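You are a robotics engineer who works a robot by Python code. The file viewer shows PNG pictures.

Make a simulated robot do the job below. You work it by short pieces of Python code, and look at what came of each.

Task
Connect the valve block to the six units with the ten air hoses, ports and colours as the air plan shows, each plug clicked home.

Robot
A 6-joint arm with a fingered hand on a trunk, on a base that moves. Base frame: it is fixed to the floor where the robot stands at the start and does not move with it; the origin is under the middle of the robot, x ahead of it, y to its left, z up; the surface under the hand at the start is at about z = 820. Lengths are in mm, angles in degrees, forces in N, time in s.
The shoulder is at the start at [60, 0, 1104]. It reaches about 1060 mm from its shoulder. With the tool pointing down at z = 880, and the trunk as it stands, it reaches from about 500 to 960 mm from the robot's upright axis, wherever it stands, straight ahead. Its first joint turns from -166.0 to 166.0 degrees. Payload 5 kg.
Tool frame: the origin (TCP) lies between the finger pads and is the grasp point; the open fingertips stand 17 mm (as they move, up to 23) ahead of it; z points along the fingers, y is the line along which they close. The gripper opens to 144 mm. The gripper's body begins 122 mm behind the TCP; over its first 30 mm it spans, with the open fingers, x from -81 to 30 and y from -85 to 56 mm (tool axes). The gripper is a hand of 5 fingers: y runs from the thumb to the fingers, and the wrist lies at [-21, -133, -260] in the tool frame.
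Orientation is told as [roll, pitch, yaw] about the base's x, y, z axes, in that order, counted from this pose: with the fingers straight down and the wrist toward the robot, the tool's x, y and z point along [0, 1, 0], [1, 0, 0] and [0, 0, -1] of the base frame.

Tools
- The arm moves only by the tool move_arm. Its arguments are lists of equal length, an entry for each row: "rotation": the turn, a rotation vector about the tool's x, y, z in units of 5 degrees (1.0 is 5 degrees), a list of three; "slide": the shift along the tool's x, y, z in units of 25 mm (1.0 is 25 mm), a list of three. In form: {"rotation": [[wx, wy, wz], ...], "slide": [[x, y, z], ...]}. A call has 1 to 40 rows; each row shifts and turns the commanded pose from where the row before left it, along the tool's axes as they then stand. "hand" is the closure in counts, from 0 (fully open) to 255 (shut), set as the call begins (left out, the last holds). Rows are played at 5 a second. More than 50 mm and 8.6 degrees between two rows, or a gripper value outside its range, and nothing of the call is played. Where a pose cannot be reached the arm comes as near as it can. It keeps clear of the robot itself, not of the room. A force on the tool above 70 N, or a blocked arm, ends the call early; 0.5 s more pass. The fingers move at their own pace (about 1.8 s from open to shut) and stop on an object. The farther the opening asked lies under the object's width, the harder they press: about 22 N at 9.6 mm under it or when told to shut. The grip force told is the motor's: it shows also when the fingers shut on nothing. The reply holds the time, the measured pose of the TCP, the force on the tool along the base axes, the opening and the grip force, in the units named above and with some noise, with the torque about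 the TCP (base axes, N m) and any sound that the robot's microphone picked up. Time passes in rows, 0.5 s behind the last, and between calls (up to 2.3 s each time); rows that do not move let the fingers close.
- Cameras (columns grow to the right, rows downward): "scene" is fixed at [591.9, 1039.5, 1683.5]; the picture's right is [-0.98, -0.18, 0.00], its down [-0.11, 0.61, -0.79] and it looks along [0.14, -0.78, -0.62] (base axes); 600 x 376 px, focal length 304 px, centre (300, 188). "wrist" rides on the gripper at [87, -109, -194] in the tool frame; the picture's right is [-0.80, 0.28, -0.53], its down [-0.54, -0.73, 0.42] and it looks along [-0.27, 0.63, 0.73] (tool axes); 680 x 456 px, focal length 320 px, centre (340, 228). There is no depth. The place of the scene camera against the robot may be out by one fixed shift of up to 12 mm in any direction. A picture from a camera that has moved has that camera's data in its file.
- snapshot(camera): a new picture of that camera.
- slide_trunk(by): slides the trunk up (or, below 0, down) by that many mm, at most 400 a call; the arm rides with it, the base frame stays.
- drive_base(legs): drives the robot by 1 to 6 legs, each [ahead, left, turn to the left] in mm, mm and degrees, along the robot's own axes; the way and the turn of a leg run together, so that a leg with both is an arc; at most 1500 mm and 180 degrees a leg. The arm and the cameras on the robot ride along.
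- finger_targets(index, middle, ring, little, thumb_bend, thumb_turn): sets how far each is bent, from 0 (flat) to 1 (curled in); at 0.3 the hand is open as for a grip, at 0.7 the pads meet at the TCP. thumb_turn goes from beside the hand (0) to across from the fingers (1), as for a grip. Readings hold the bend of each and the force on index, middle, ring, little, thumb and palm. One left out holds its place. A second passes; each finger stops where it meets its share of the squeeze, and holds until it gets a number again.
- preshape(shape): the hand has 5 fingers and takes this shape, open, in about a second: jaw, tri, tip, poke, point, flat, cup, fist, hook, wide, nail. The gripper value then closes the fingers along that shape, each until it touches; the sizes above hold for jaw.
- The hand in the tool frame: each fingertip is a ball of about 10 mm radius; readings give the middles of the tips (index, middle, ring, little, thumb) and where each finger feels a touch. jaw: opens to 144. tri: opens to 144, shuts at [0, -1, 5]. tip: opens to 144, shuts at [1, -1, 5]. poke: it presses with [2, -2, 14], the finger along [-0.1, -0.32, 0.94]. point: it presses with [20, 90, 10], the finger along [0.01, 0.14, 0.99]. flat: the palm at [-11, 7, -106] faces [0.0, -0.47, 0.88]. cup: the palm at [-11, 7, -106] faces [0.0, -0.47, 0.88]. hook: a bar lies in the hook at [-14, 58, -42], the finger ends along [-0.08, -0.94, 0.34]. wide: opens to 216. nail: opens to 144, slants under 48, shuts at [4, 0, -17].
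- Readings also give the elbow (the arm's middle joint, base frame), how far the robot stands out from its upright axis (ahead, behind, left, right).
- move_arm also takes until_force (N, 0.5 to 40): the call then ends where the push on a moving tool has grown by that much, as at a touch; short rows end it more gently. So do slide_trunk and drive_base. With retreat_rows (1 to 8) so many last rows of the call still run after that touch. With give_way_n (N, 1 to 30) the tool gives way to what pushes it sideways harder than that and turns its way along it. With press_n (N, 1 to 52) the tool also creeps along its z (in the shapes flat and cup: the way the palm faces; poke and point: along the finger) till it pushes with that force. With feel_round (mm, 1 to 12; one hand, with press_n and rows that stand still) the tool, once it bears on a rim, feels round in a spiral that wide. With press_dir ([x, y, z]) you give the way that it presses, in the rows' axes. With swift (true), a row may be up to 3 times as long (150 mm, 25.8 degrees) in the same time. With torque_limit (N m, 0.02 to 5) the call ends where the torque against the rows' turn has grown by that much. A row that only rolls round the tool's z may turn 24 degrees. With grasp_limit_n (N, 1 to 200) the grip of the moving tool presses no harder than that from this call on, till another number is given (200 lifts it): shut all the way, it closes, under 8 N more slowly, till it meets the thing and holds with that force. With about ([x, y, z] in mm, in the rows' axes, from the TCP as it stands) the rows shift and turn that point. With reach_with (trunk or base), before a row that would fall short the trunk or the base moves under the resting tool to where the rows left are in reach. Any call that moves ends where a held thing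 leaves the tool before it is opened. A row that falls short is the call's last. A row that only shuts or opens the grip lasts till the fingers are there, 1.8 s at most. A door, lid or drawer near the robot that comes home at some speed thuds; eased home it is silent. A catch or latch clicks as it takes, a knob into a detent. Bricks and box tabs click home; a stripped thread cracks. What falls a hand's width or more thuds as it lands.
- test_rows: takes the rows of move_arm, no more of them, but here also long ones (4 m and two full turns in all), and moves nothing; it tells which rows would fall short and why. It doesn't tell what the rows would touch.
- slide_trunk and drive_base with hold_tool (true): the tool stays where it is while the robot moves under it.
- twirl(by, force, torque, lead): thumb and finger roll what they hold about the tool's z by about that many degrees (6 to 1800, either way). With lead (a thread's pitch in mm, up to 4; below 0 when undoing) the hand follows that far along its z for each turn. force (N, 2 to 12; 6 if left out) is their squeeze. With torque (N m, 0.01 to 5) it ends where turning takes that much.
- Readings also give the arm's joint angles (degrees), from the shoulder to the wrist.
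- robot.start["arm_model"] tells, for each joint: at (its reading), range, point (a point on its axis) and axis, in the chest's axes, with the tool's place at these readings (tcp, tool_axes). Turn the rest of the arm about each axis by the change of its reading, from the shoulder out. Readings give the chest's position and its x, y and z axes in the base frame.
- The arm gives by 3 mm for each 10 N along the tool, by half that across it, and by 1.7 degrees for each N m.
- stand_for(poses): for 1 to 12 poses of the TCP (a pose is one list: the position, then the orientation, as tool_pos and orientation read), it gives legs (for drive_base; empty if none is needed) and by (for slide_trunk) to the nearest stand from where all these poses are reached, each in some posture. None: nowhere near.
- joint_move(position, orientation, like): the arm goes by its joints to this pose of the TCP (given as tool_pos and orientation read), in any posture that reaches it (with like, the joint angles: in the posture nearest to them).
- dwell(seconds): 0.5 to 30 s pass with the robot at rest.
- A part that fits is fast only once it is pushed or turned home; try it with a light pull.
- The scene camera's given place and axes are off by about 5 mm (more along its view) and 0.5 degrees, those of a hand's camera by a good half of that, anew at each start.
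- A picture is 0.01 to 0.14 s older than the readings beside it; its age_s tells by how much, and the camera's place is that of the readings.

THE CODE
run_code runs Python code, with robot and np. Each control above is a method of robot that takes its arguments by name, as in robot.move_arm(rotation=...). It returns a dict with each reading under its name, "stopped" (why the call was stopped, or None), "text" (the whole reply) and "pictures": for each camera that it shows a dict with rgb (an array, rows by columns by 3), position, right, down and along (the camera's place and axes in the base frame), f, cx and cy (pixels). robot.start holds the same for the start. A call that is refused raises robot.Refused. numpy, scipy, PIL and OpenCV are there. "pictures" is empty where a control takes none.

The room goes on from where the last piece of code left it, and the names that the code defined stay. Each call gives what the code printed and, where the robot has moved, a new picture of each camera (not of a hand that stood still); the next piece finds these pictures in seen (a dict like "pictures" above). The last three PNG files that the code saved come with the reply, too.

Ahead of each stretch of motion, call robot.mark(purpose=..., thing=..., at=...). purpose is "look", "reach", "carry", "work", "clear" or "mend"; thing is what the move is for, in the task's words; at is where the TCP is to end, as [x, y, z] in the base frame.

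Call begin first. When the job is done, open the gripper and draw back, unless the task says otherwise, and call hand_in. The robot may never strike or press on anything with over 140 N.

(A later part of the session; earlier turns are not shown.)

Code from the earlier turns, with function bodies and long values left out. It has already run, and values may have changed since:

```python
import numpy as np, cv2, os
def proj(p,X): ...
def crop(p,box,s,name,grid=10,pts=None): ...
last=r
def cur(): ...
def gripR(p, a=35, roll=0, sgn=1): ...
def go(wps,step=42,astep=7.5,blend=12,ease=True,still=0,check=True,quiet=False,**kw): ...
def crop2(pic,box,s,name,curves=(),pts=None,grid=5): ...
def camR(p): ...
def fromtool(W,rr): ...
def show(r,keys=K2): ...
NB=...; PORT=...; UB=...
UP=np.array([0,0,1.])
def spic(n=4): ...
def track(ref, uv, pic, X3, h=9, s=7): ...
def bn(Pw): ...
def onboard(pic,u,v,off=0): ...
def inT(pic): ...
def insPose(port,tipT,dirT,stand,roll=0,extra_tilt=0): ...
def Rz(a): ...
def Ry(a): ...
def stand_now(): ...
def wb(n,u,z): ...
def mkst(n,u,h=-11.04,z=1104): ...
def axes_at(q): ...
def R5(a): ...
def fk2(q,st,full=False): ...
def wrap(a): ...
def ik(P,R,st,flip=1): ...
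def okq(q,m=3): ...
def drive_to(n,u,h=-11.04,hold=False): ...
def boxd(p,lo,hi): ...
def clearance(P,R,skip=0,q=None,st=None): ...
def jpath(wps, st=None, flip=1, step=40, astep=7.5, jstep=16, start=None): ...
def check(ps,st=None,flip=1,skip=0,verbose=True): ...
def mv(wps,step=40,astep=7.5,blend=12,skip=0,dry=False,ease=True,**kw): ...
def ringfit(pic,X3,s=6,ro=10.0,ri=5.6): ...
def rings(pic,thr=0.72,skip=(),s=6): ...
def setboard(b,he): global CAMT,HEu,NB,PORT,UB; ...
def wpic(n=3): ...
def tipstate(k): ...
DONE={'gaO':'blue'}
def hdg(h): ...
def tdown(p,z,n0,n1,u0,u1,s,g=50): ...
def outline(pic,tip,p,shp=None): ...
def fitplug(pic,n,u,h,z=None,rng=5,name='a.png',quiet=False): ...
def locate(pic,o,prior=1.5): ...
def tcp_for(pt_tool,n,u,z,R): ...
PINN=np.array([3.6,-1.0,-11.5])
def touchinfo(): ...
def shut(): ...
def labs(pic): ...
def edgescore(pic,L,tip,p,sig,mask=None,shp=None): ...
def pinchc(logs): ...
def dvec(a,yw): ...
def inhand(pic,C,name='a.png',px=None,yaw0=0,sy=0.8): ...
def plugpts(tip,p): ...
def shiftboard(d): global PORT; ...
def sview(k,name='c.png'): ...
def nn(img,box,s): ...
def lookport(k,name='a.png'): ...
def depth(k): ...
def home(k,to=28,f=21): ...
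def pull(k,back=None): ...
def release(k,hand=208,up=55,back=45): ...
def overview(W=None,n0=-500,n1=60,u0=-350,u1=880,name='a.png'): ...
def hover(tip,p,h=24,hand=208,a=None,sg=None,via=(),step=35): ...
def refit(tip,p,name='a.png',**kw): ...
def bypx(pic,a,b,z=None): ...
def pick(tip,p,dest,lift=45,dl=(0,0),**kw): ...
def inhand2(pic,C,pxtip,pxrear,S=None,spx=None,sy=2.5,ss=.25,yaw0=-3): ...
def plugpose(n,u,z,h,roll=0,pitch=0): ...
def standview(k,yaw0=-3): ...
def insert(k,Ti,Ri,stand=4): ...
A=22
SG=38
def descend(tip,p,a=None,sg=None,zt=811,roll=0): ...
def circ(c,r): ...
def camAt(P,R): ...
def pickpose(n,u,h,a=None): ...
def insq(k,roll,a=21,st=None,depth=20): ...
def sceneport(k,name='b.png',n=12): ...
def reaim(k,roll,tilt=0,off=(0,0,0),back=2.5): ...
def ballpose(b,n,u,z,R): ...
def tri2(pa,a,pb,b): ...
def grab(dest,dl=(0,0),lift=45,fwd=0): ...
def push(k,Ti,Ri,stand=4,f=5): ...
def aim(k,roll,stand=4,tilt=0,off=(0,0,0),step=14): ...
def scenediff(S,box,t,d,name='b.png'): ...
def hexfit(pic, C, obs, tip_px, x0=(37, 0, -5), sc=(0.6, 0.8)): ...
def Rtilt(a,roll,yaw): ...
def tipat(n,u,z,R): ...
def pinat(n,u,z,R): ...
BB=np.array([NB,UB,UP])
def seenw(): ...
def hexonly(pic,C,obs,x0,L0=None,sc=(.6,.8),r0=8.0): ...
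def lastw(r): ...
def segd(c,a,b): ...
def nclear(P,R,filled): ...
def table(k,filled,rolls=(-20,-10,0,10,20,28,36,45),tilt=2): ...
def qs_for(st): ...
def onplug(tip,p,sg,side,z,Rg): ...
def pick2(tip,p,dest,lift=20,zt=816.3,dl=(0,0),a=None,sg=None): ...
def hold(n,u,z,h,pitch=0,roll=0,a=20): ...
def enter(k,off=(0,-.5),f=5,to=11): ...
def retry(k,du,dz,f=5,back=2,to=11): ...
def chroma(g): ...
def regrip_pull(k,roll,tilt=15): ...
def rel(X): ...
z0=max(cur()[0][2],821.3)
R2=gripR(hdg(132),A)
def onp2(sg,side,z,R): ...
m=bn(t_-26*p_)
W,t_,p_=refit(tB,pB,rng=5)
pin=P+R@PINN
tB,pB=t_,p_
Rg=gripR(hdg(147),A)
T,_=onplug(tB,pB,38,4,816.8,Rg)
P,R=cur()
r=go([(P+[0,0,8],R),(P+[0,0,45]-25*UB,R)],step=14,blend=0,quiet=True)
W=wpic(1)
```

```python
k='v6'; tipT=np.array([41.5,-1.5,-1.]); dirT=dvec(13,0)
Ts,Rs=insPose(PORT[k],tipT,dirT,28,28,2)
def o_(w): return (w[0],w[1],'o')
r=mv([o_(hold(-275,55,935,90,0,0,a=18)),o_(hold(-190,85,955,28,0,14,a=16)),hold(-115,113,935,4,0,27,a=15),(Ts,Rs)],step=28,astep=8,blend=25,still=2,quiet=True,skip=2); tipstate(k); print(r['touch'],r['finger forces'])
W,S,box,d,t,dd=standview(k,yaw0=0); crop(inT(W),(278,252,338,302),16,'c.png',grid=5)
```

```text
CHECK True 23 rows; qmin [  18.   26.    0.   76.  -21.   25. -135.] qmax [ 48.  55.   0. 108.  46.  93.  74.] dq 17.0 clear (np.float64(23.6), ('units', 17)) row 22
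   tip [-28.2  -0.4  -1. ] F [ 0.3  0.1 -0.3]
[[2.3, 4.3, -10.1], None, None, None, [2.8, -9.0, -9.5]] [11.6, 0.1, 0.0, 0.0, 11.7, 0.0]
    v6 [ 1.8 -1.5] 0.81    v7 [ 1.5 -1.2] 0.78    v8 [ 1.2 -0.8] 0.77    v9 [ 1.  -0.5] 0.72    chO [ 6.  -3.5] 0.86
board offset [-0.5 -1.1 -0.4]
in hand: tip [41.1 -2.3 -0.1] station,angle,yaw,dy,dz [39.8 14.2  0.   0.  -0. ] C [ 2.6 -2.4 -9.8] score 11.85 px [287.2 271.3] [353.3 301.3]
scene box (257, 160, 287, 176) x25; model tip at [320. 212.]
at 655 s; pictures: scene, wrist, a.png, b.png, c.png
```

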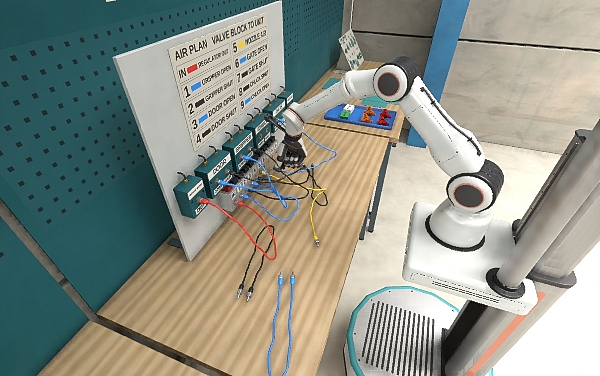

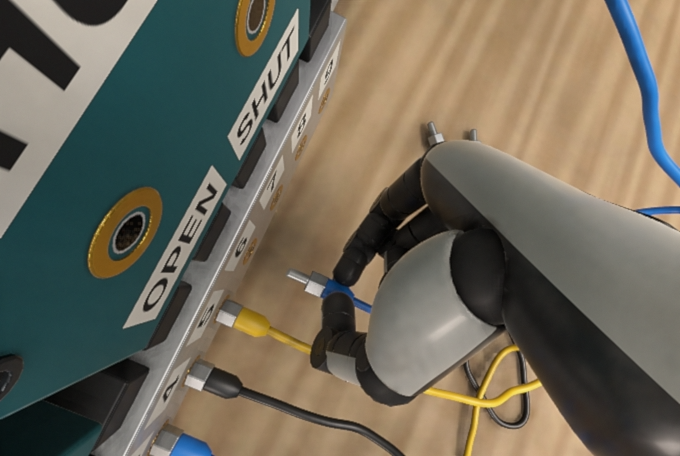

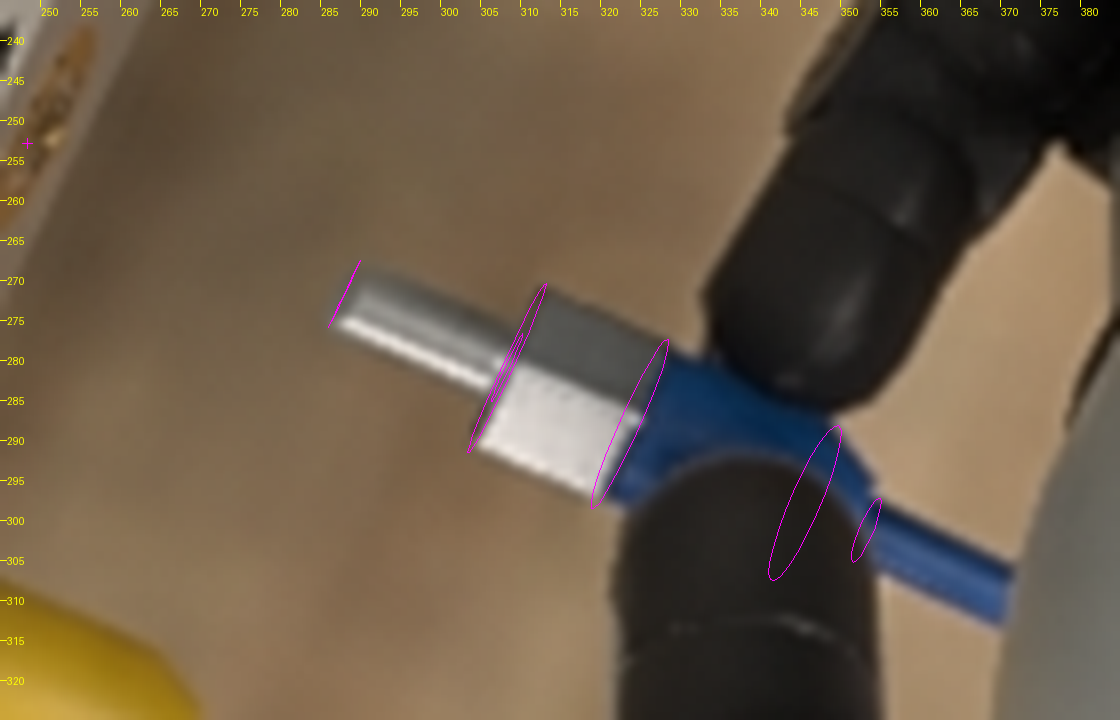

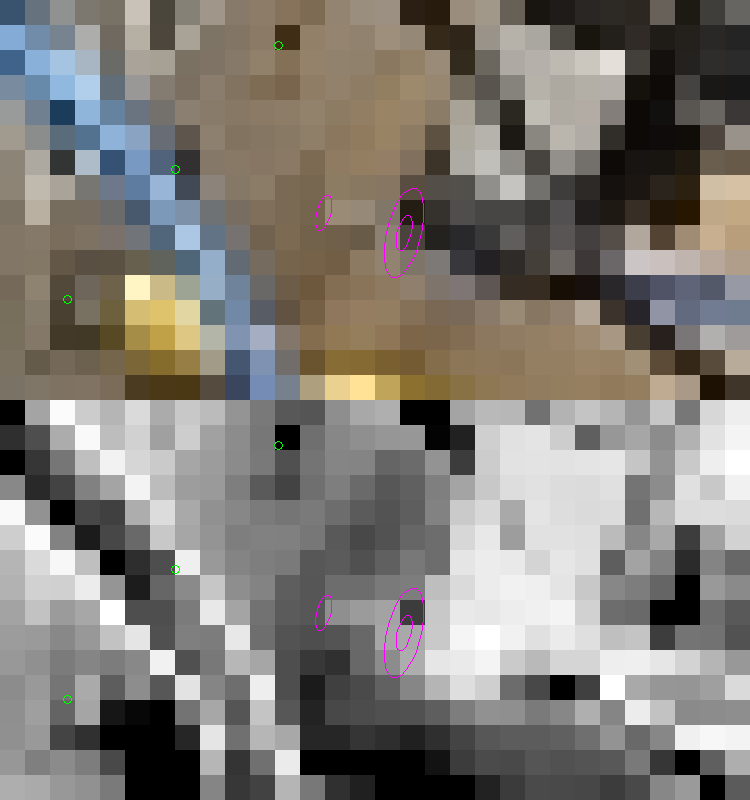

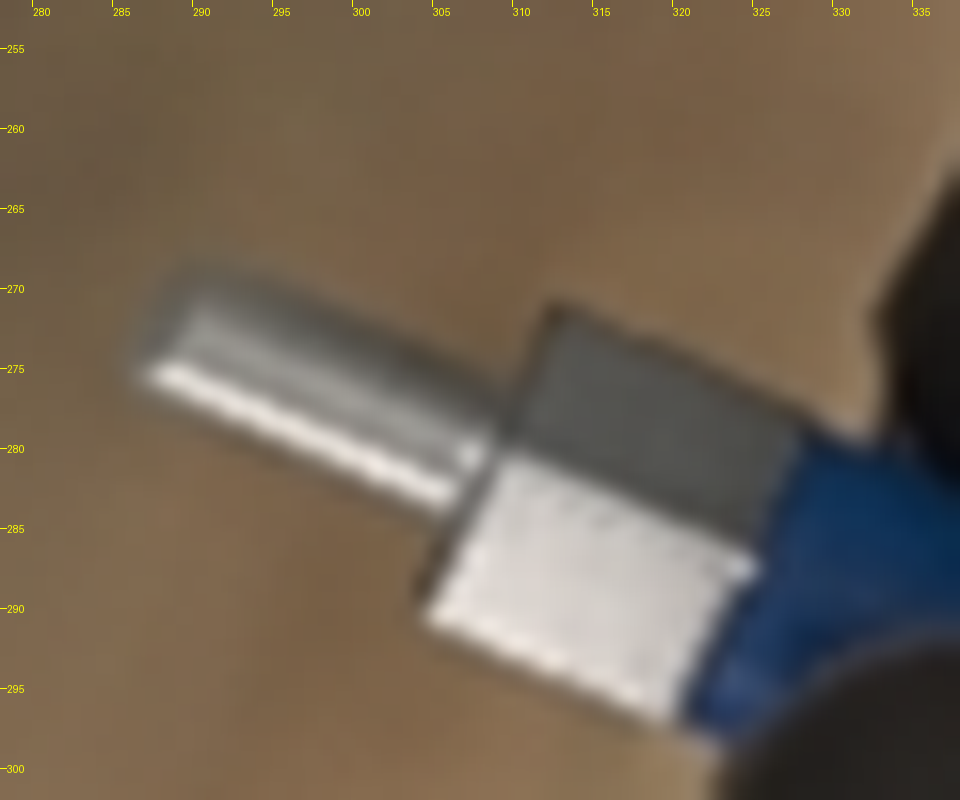

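```python
tipT,dirT=t,dd; shiftboard(d*.5)
Ti,Ri=aim(k,28,5,2,(0,-.3,-1.0))
def closeview(k,name='a.png'):
    W=wpic(2); crop2(inT(W),(265,245,345,305),13,name,plugpts(tipT,dirT),pts=[proj(W,PORT[k]-s*NB) for s in (0,5,21)],grid=5); return W
W=closeview(k); S=sceneport(k,n=8)
```

```text
clear at depth (np.float64(7.9), ('block', 3))
   tip [-3.7 -2.1  0.7] F [-0.2 -1.2 -0.8]
at 656 s; pictures: scene, wrist, a.png, b.png
```

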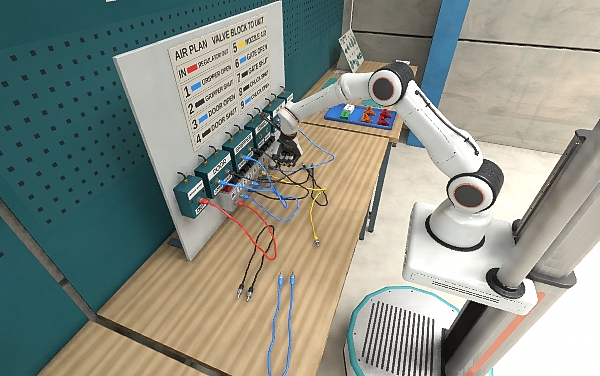

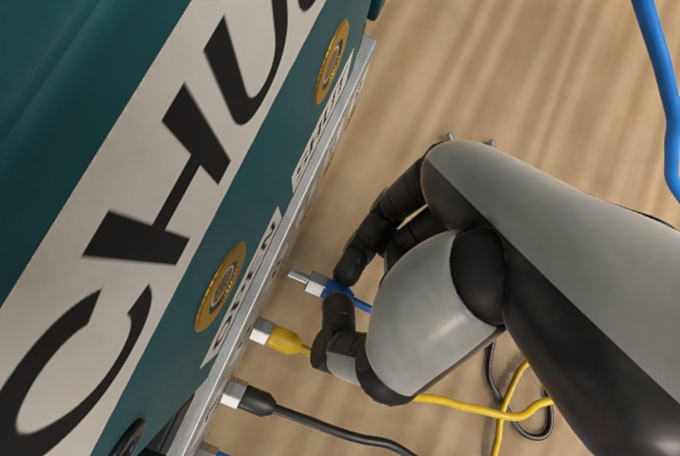

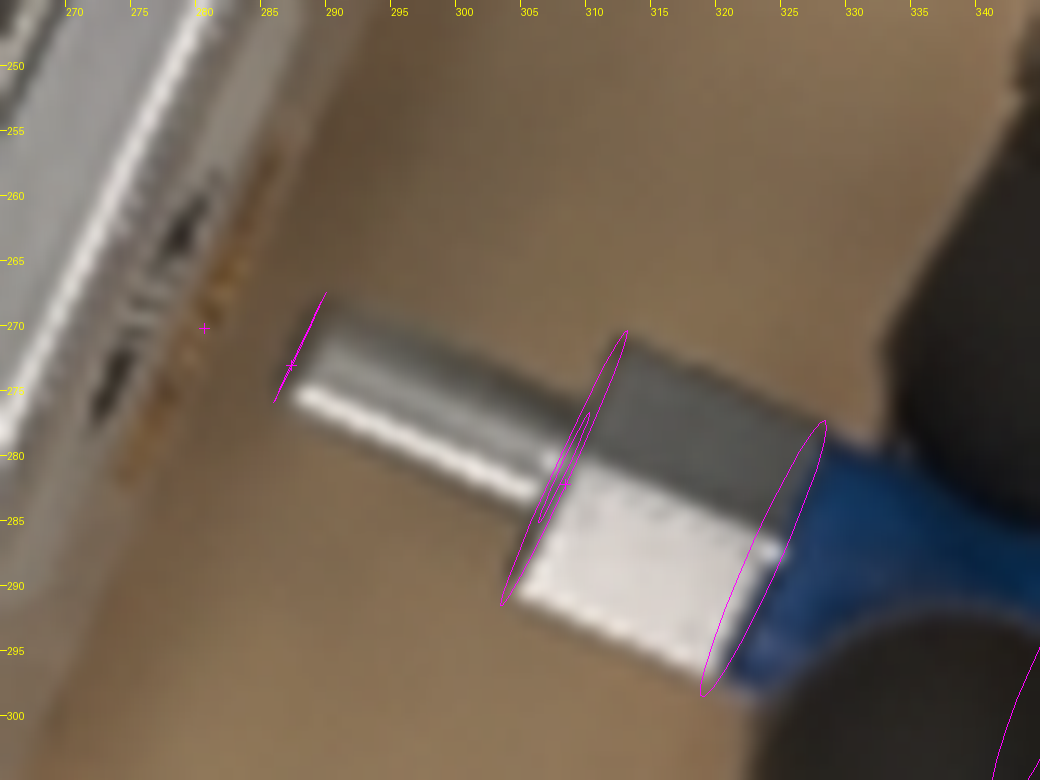

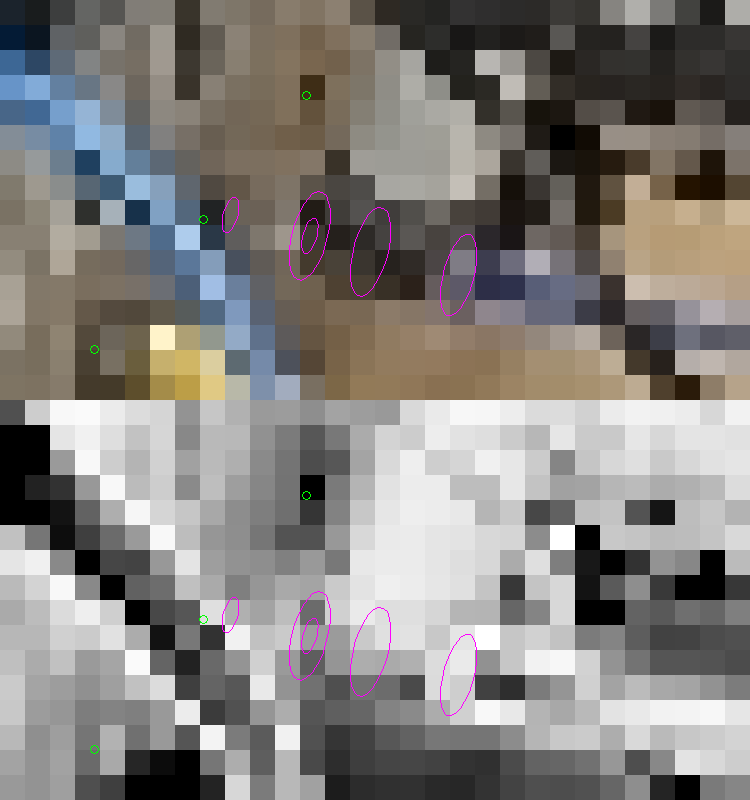

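```python
def tipW(W,k):
    q=inT(W); Rw=camR(W)@camR(q).T; Pw=np.array(W['position'])-Rw@np.array(q['position']); return bn(Pw+Rw@tipT)-bn(PORT[k])
e=tipW(W,k); print(e)
def pushin(k,du,dz,f=7,to=11):
    P,R=cur(); d0=depth(k); e=du*UB+dz*UP
    r=go([(P+e+.8*NB,R),(P+e+(to-d0)*NB,R)],step=2.5,blend=0,ease=False,until_force=f,quiet=True); tipstate(k); return depth(k)>5.5
if pushin(k,0,-.9-e[2]): print(home(k,to=29,f=24))
```

```text
[-4.37 -1.06  0.91]
   tip [ 8.8 -1.2 -1. ] F [-2.8  0.7  0.8]
clock: 659.6 | tool_pos: [920.5, -2.3, 904.1] | orientation: [16.1, 28.1, -101.4] | force: [-20.1, 5.9, 4.8] | wrist_torque: [-0.02, -0.17, -0.13] | grip_width: 5.3 | gripper_force: 22.6 | finger forces: [22.7, 0.1, 0.0, 0.1, 28.4, 0.1] | fingertips: [[3.0, 12.4, -15.5], [-11.8, -4.2, -82.6], [-35.4, -6.3, -93.4], [-53.5, -6.7, -100.4], [-3.2, -16.4, -18.2]] | touch: [[0.1, 5.1, -9.3], None, None, None, [-3.1, -7.3, -11.9]]
   tip [22.8 -0.3 -1.1] F [-20.9   2.    4.8]
False
at 660 s; pictures: scene, wrist
```

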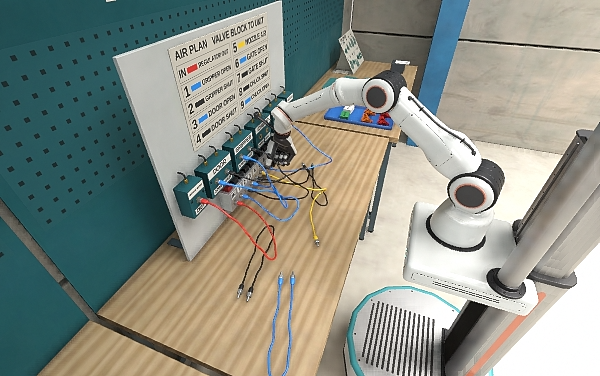

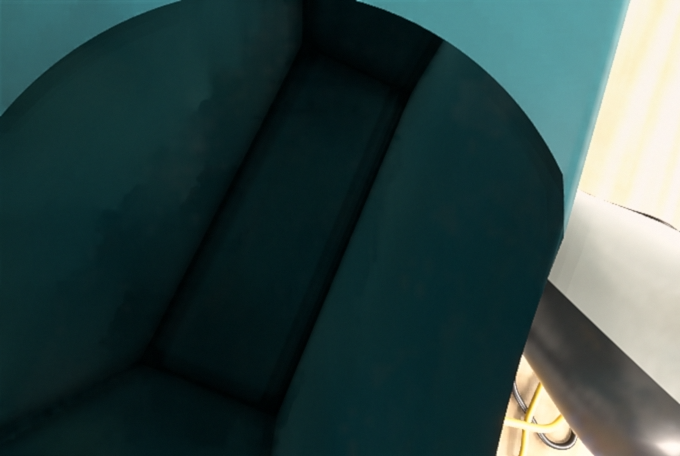

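```python
def relieve(k,adv=3.5,g=.33,f=9):
    P,R=cur(); F=BB@np.array(last['force']); e=np.clip(g*F[1],-1.5,1.5)*UB+np.clip(g*(F[2]+.5),-2,2)*UP
    r=go([(P+e,R),(P+e+adv*NB,R)],step=1.3,blend=0,ease=False,until_force=f,quiet=True); tipstate(k); return 'snap' in r['text']
print(relieve(k))
```

```text
tip [28.5 -2.2 -0.1] F [-16.8  -1.1   1.7]
False
at 661 s; pictures: scene, wrist
```

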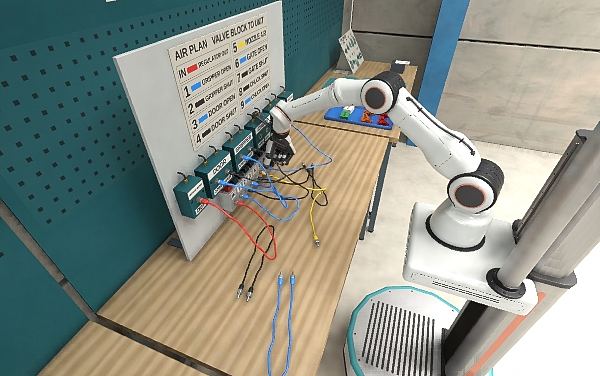

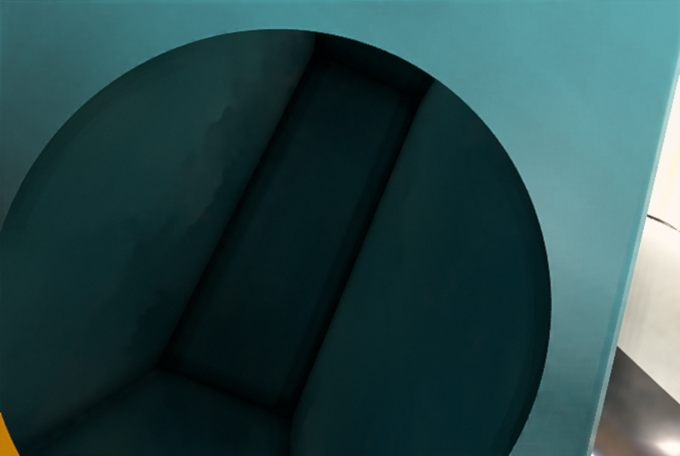

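```python
def shove(k,roll,tilt=15,f=28,look=True):
    P,R=cur(); F=np.array(last['force'])@NB
    go([(P+0.42*F*NB,R)],step=5,blend=0,ease=False,quiet=True)
    P,R=cur(); go([(P-.3*NB,R)],blend=0,hand=215,still=1,quiet=True)
    Rb=gripR(NB,tilt,roll); Tb=PORT[k]-44.5*NB-Rb@np.array([4,-1.2,-12.])
    r=go([(Tb,Rb)],step=9,blend=0,quiet=True)
    if look: W=wpic(1); crop2(inT(W),(225,225,375,355),6,'a.png',pts=[proj(W,PORT[k])],grid=10)
    P,R=cur(); r=go([(P+.05*NB,R)],blend=0,hand=255,still=2,quiet=True); print(r['grip_width'],r['finger forces'],r.get('touch'),BB@r['force'])
    P,R=cur(); r=go([(P+21*NB,R)],step=2.4,blend=0,ease=False,until_force=f,quiet=True); print(BB@r['force'],(cur()[0]-P)@NB); return 'snap' in r['text']
print(shove(k,28))
```

```text
0.3 [2.0, 0.1, 0.0, 0.0, 0.1, 0.0] [[9.6, 3.7, -11.4], None, None, None, None] [-1.87 -0.87 -0.7 ]
   >> heard: snap
[-24.28  -5.59   0.8 ] 11.984311947828466
True
at 670 s; pictures: scene, wrist, a.png
```

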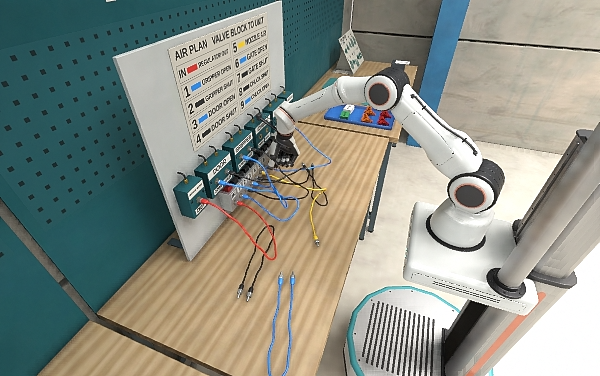

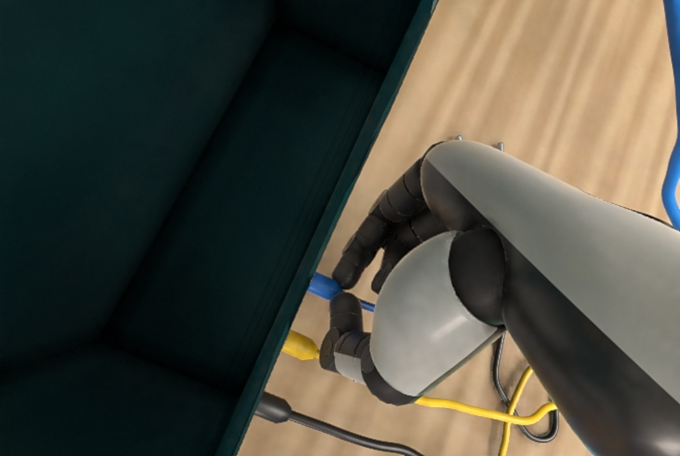

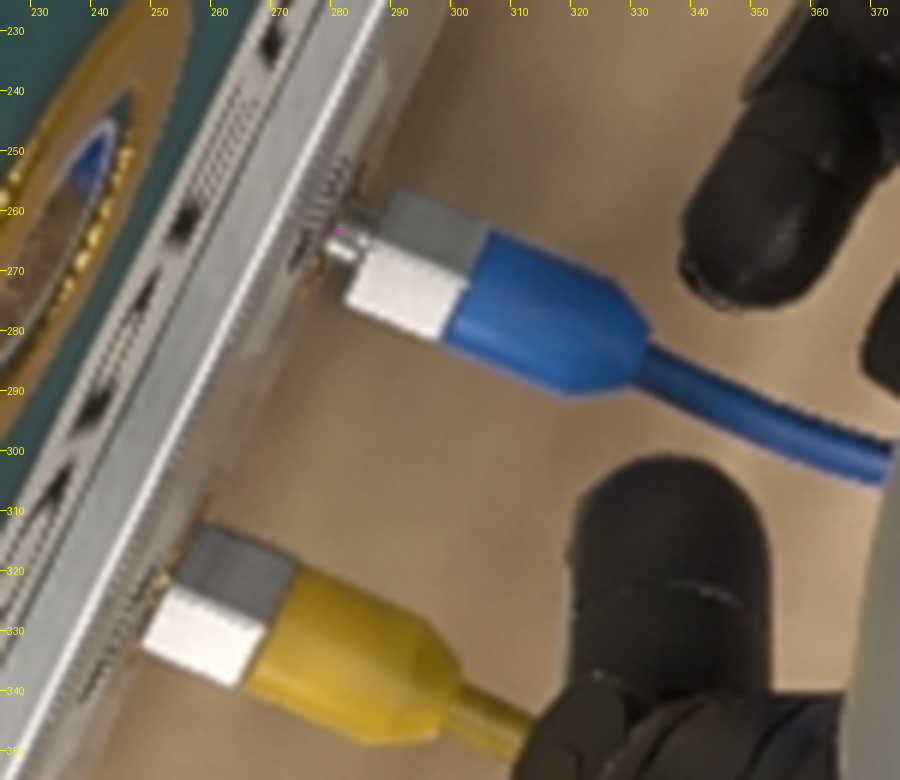

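```python
def regrip_pull(k,roll,tilt=15,dy=-.2):
    P,R=cur(); F=np.array(last['force'])@NB
    Rb=gripR(NB,tilt,roll); Tb=PORT[k]-23*NB-Rb@np.array([4,dy,-11.5])
    go([(P+0.42*F*NB,R)],step=5,blend=0,ease=False,quiet=True)
    P,R=cur(); r=go([(P+.3*NB,R)],blend=0,hand=215,still=1,quiet=True)
    r=go([(Tb,Rb)],step=7,blend=0,quiet=True); print(r['grip_width'],BB@r['force'])
    P,R=cur(); r=go([(P+.05*NB,R)],blend=0,hand=255,still=3,quiet=True); print(r['grip_width'],r['finger forces'],r.get('touch'),BB@r['force'])
    return pull(k)
if regrip_pull(k,28):
    wp=release(k,up=55,back=65); r=go(wp,step=22,quiet=True); print(bn(cur()[0]),r['force'])
W=wpic(); S=overview(u0=-450,u1=800); crop(S,(240,100,360,240),7,'b.png',grid=10)
```

```text
25.2 [-0.   -0.51  0.3 ]
7.6 [13.6, 0.0, 0.0, 0.0, 12.6, 0.0] [[2.2, 6.0, -10.0], None, None, None, [1.6, -8.0, -11.6]] [-2.44 -1.59  0.8 ]
   tip [15.9  2.5  0.1] F [ 6.6 -1.5  0.5]
   pull holds 6.6
   open 15.1 [0.0, 0.0, 0.0, 0.1, 0.0, 0.1] [-0.6, 0.2, -0.2]
[-92.71 104.45 954.6 ] [1.0, 0.3, 0.3]
at 680 s; pictures: scene, wrist, a.png, b.png
```

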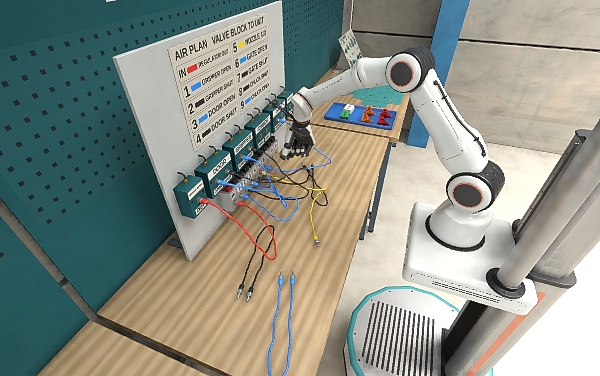

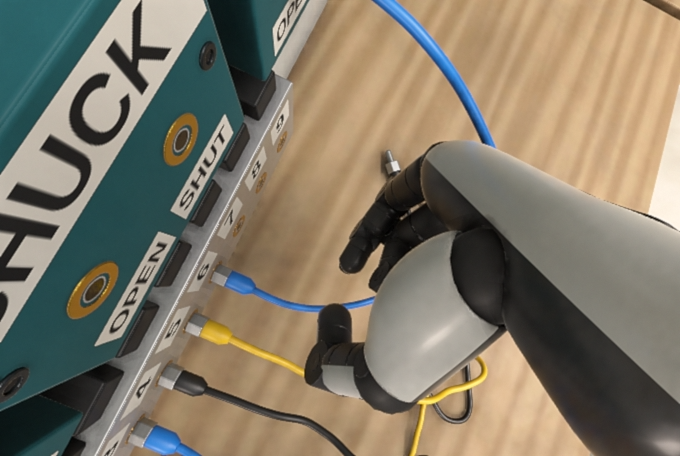

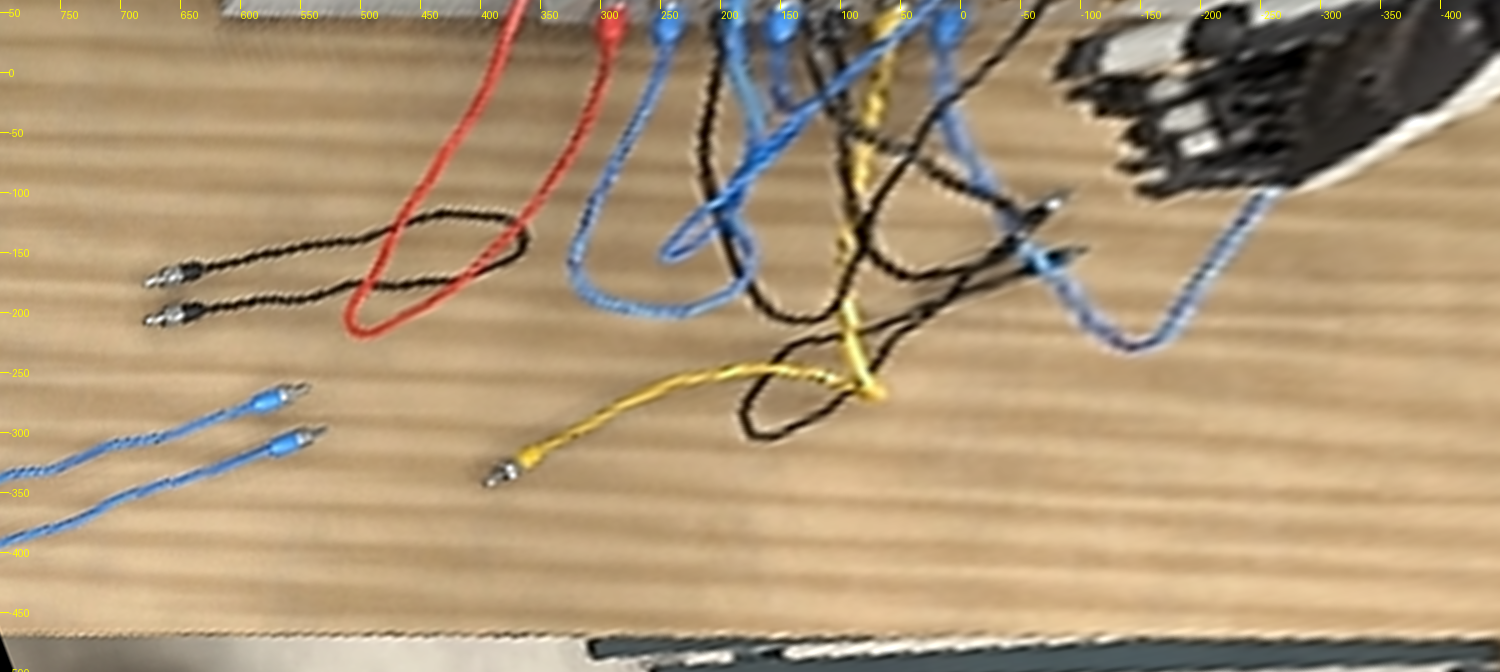

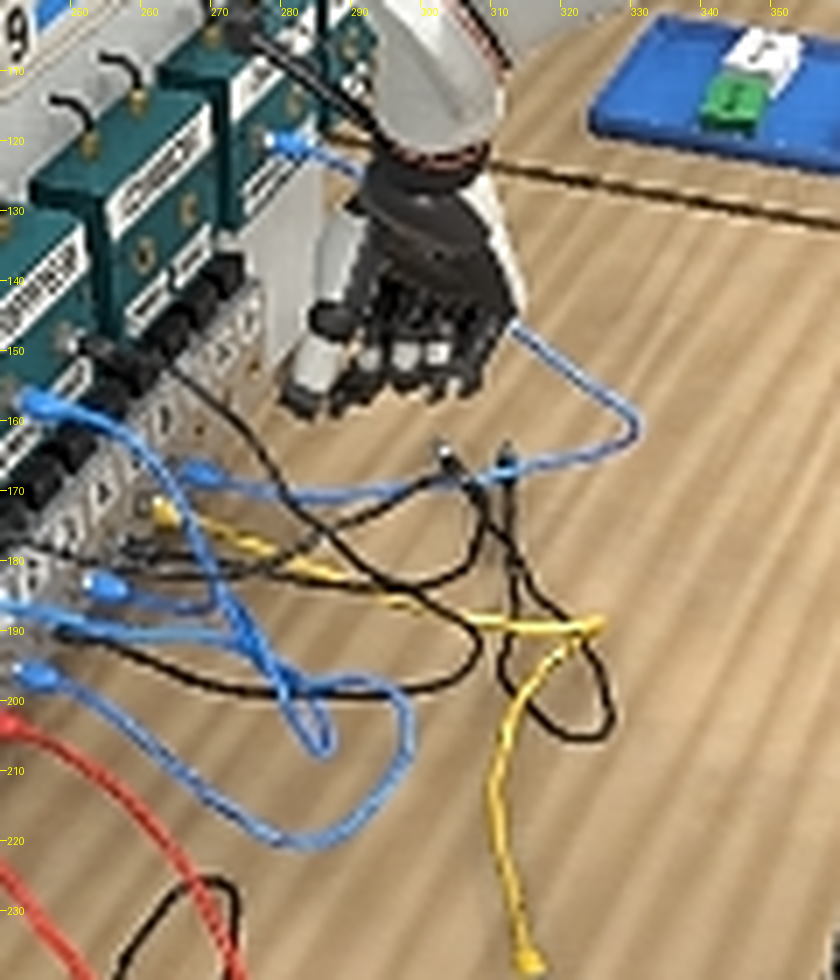

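```python
COL='yellow'; crop(S,(300,225,335,255),20,'b.png',grid=5)
tY,pY=bypx(S,(317.3,248),(315,235.5)) 
hY=np.degrees(np.arctan2(pY@UB,pY@NB)); Rg=gripR(pY,A)
T=tY-SG*pY-Rg@PINN
via=[(wb(-190,100,1050),gripR(hdg(10),20,15),'o'),(wb(-340,190,1040),gripR(hdg(70),22,0),'o'),(wb(-350,340,930),gripR(hdg(hY-8),22,0),'o')]
print(mv(via+[(T+[0,0,46],Rg,'o'),(T+[0,0,24],Rg)],dry=True))
```

```text
by pixels: middle [-330.4  381.9  827.5] heading 116.6 len 60.4
CHECK True 21 rows; qmin [  18.   -6.    0.   90.  -28.   37. -131.] qmax [ 38.  34.   0. 141.  76.  47.  73.] dq 17.0 clear (np.float64(24.2), ('table', 1)) row 20
True
at 680 s; pictures: scene, wrist, b.png
```

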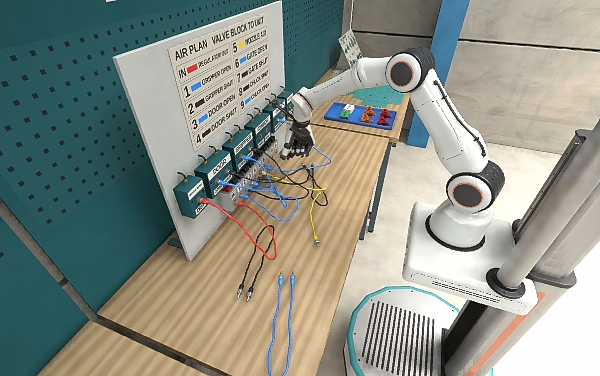

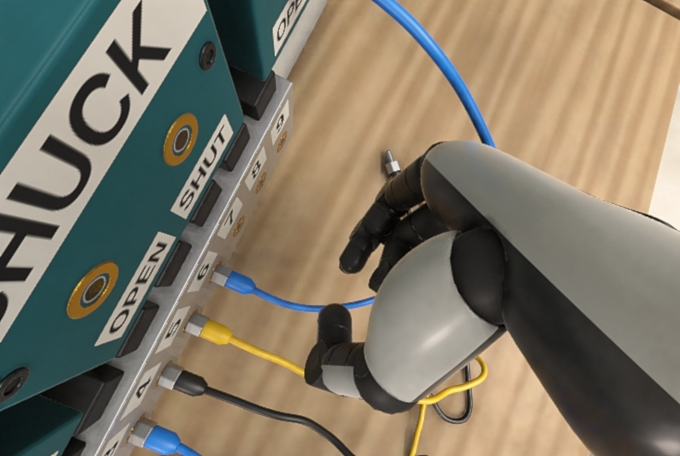

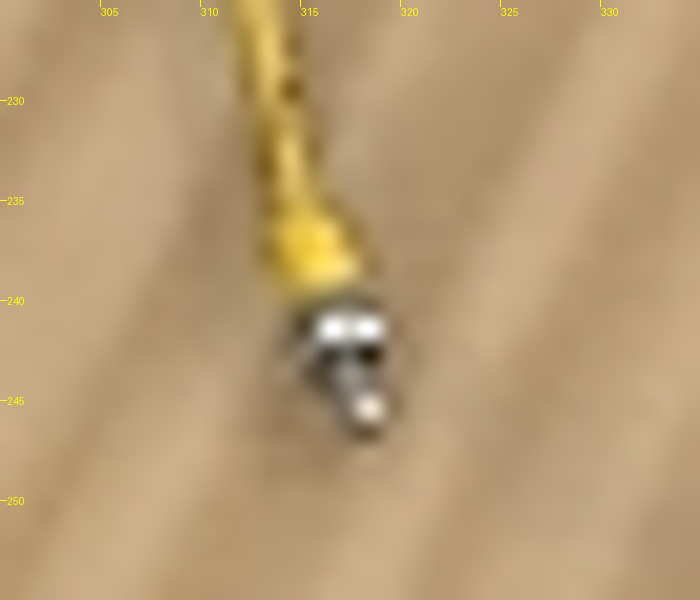

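```python
tY,pY=bypx(S,(318.6,246.6),(315,235.2)); hY=np.degrees(np.arctan2(pY@UB,pY@NB))
via=[(wb(-190,100,1050),gripR(hdg(10),20,15),'o'),(wb(-340,190,1040),gripR(hdg(70),22,0),'o'),(wb(-350,340,930),gripR(hdg(hY-8),22,0),'o')]
hover(tY,pY,via=via,step=38)
W,tY,pY=refit(tY,pY,rng=7.5)
```

```text
by pixels: middle [-330.5  375.3  827.5] heading 122.1 len 56.2
CHECK True 23 rows; qmin [  19.   -6.    0.   89.  -29.   37. -129.] qmax [ 38.  35.   0. 140.  68.  50.  73.] dq 16.0 clear (np.float64(24.2), ('table', 1)) row 22
plug middle n,u,heading [-330.   377.9  123.9] score 14.05
at 686 s; pictures: scene, wrist, a.png
```

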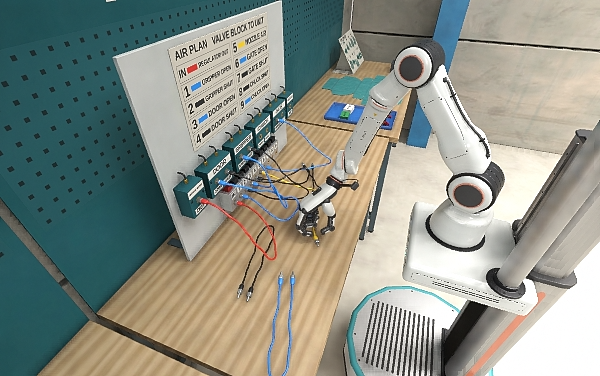

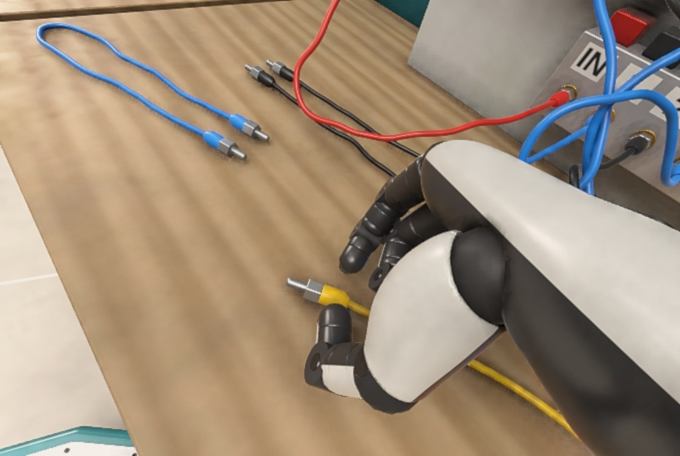

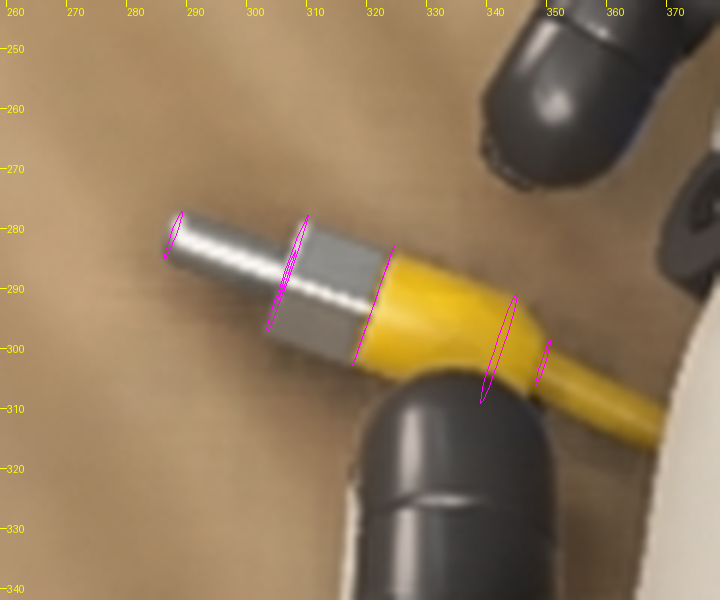

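```python
r=pick2(tY,pY,'noz',lift=30)
assert r is not None and r['touch'][0] is not None
r=mv([o_(hold(-350,365,960,112,10,0,a=17)),o_(hold(-355,350,1130,85,25,0,a=15))],step=34,blend=20,quiet=True)
drive_to(-816,110)
S=spic(2); crop(S,(240,80,400,260),6,'a.png',grid=20); W=wpic(1); crop(W,(270,220,400,350),5,'b.png')
```

```text
down [ 0.14  0.38 -0.6 ] [1.1, 0.9, 0.1] [0.8, 0.1, 0.1, 0.1, 0.1, 0.1]
shut 816.9 8.3 [8.9, 0.1, 0.0, 0.0, 8.1, 0.0] [[5.4, 4.7, -11.5], None, None, None, [4.9, -10.1, -10.9]]
up 5.2 [9.7, 0.0, 0.1, 0.0, 10.0, 0.1] [[3.3, 4.8, -11.2], None, None, None, [4.3, -8.2, -10.2]]
CHECK True 10 rows; qmin [  19.  -16.    0.  128.   53.   49. -126.] qmax [ 30.  30.   0. 143.  65.  59. -73.] dq 7.0 clear (np.float64(46.5), ('table', 1)) row 0
clock: 695.6 | tool_pos: [591.9, 67.4, 1120.1] | orientation: [40.2, 0.0, -15.9] | force: [0.6, 1.0, 0.4] | wrist_torque: [-0.01, 0.01, 0.06] | grip_width: 4.8 | gripper_force: 10.0 | finger forces: [10.6, 0.0, 0.0, 0.0, 10.3, 0.0] | fingertips: [[5.1, 11.8, -14.5], [-12.7, -2.2, -82.7], [-35.2, -5.6, -92.9], [-53.2, -7.9, -99.5], [2.6, -17.1, -18.0]] | touch: [[1.9, 5.1, -11.4], None, None, None, [2.7, -8.8, -9.6]]
  base [136.2, 125.9, -10.9] [-811.11  106.91    0.  ] [30.2, -15.8, 0.0, 143.2, 52.3, 59.9, -72.9]
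at 696 s; pictures: scene, wrist, a.png, b.png
```

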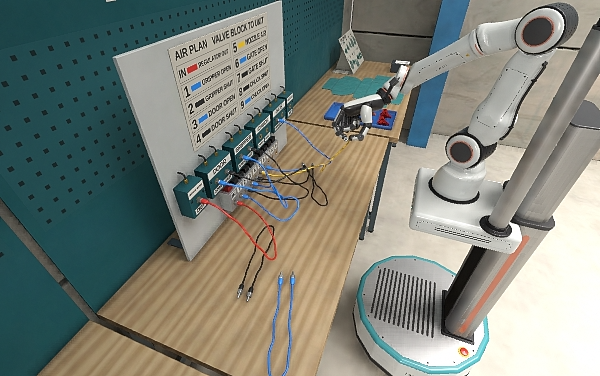

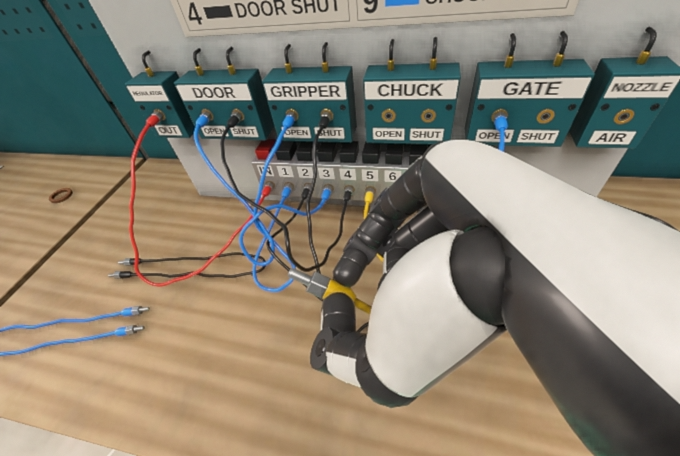

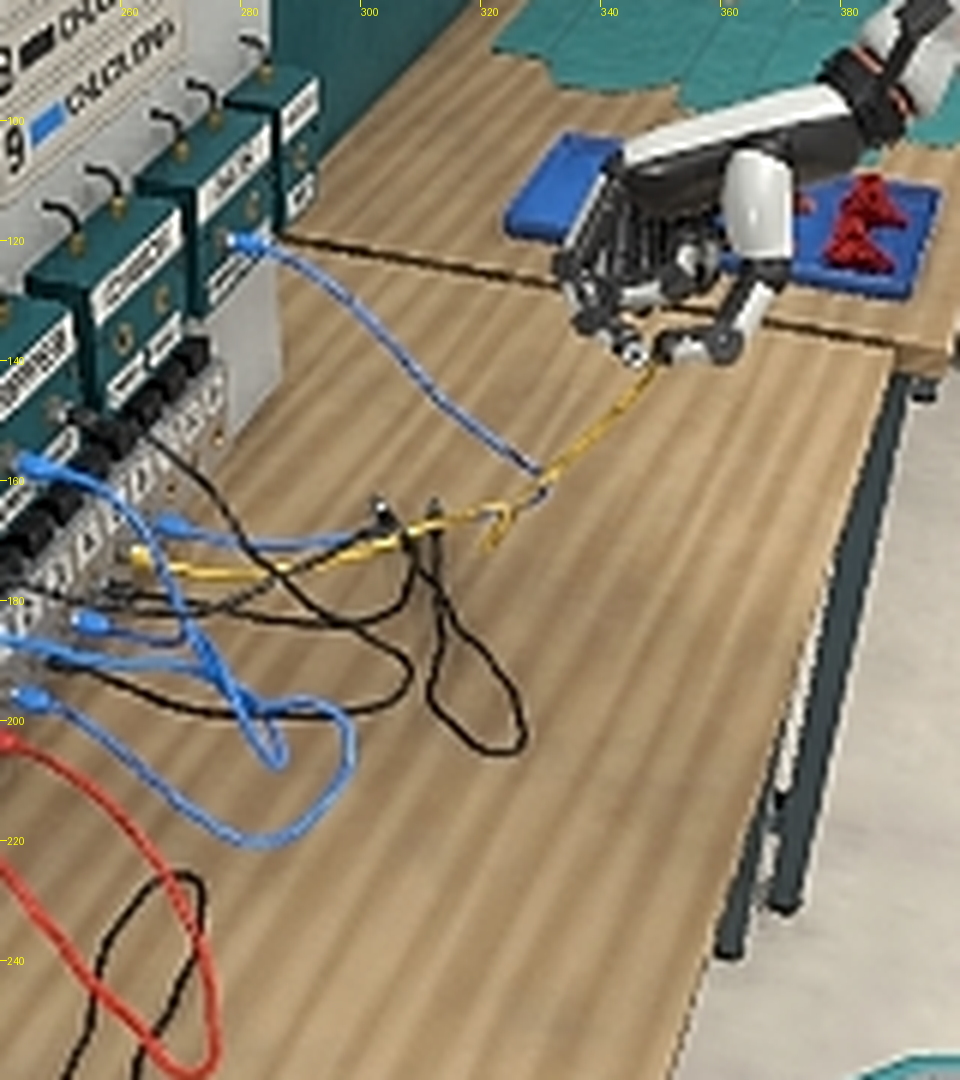

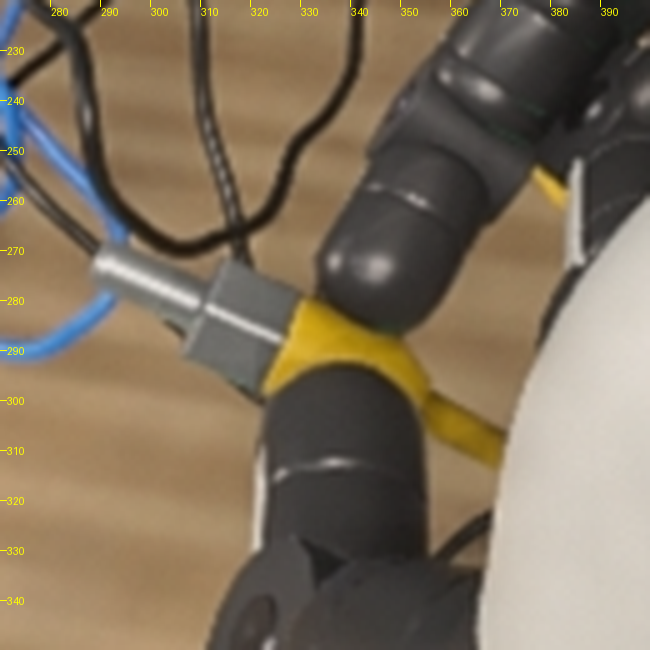

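```python
o=rings(W,0.7,skip=DONE); d=locate(W,o); print(d); shiftboard(d*.6)
r=mv([o_(hold(-335,-20,1150,35,25,0,a=15)),o_(hold(-275,-165,1130,-10,12,0,a=15))],step=30,blend=25,still=2,quiet=True); print(r['finger forces'],r['touch'],BB@r['mean force'],BB@r['wrist_torque'])
S=spic(3); crop(S,(240,80,400,220),7,'a.png',grid=20); W=wpic(1); crop(W,(270,220,400,350),5,'b.png')
```

```text
chO [0.2 0. ] 0.88    chS [0.2 0. ] 0.88    gaS [0.5 0. ] 0.88    noz [0.8 0. ] 0.88
[-0.52 -0.45  0.29]
CHECK False 16 rows; qmin [ 18. -28.   0. 122. -69.  24. -68.] qmax [ 36.  -3.   0. 148.  52.  57. 117.] dq 17.0 clear (np.float64(261.7), ('units', 3)) row 15
TEST: would fall short: row 4, 5, 6 (row 4: the arm would meet the robot's body; short by 10.0 mm and 3.0 degrees; another posture of the arm reaches the last pose; with reach_with the robot looks for a place from which the rows are in reach)
Traceback (most recent call last):
  File "code238", line 2, in <module>
    r=mv([o_(hold(-335,-20,1150,35,25,0,a=15)),o_(hold(-275,-165,1130,-10,12,0,a=15))],step=30,blend=25,still=2,quiet=True); print(r['finger forces'],r['touch'],BB@r['mean force'],BB@r['wrist_torque'])
  File "code32", line 47, in mv
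    assert ok,'not played'
           ^^
AssertionError: not played
at 696 s; pictures: scene, wrist
```

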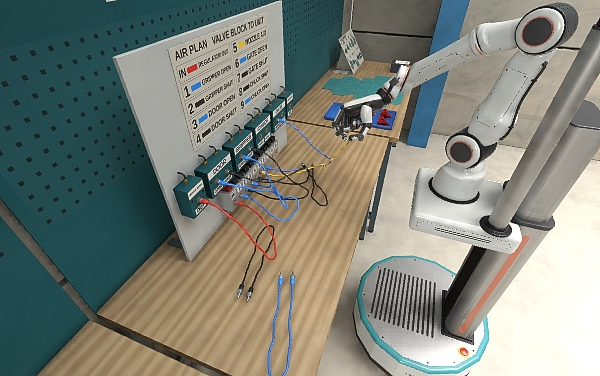

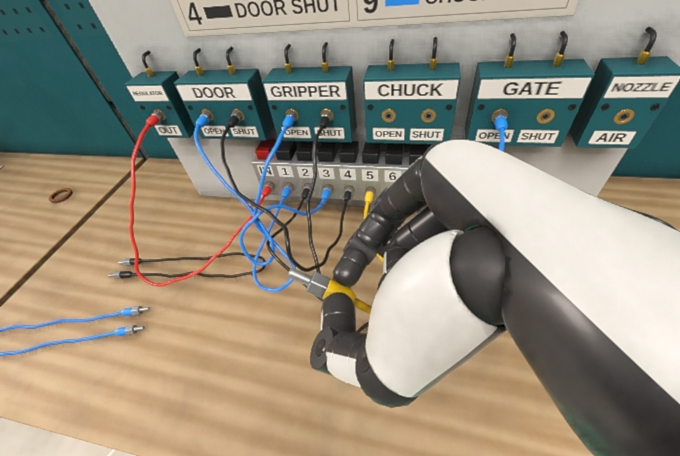

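```python
r=mv([o_(hold(-300,10,1150,55,20,0,a=15)),o_(hold(-280,-80,1145,22,15,0,a=15)),o_(hold(-265,-165,1130,-10,10,0,a=15))],step=30,blend=25,still=2,quiet=True); print(r['finger forces'],r['touch'],BB@r['mean force'],BB@r['wrist_torque'])
S=spic(3); crop(S,(240,80,400,220),7,'a.png',grid=20); W=wpic(1); crop(W,(270,220,400,350),5,'b.png')
```

```text
CHECK True 15 rows; qmin [ 18. -18.   0. 122. -67.  23. -69.] qmax [ 32.  -1.   0. 142.  52.  57. 114.] dq 23.0 clear (np.float64(251.3), ('units', 3)) row 14
[10.3, 0.0, 0.0, 0.1, 12.9, 0.1] [[4.7, 5.2, -11.5], None, None, None, [1.3, -9.4, -8.2]] [ 0.44  0.66 -0.62] [ 0.01 -0.01 -0.04]
at 700 s; pictures: scene, wrist, a.png, b.png
```

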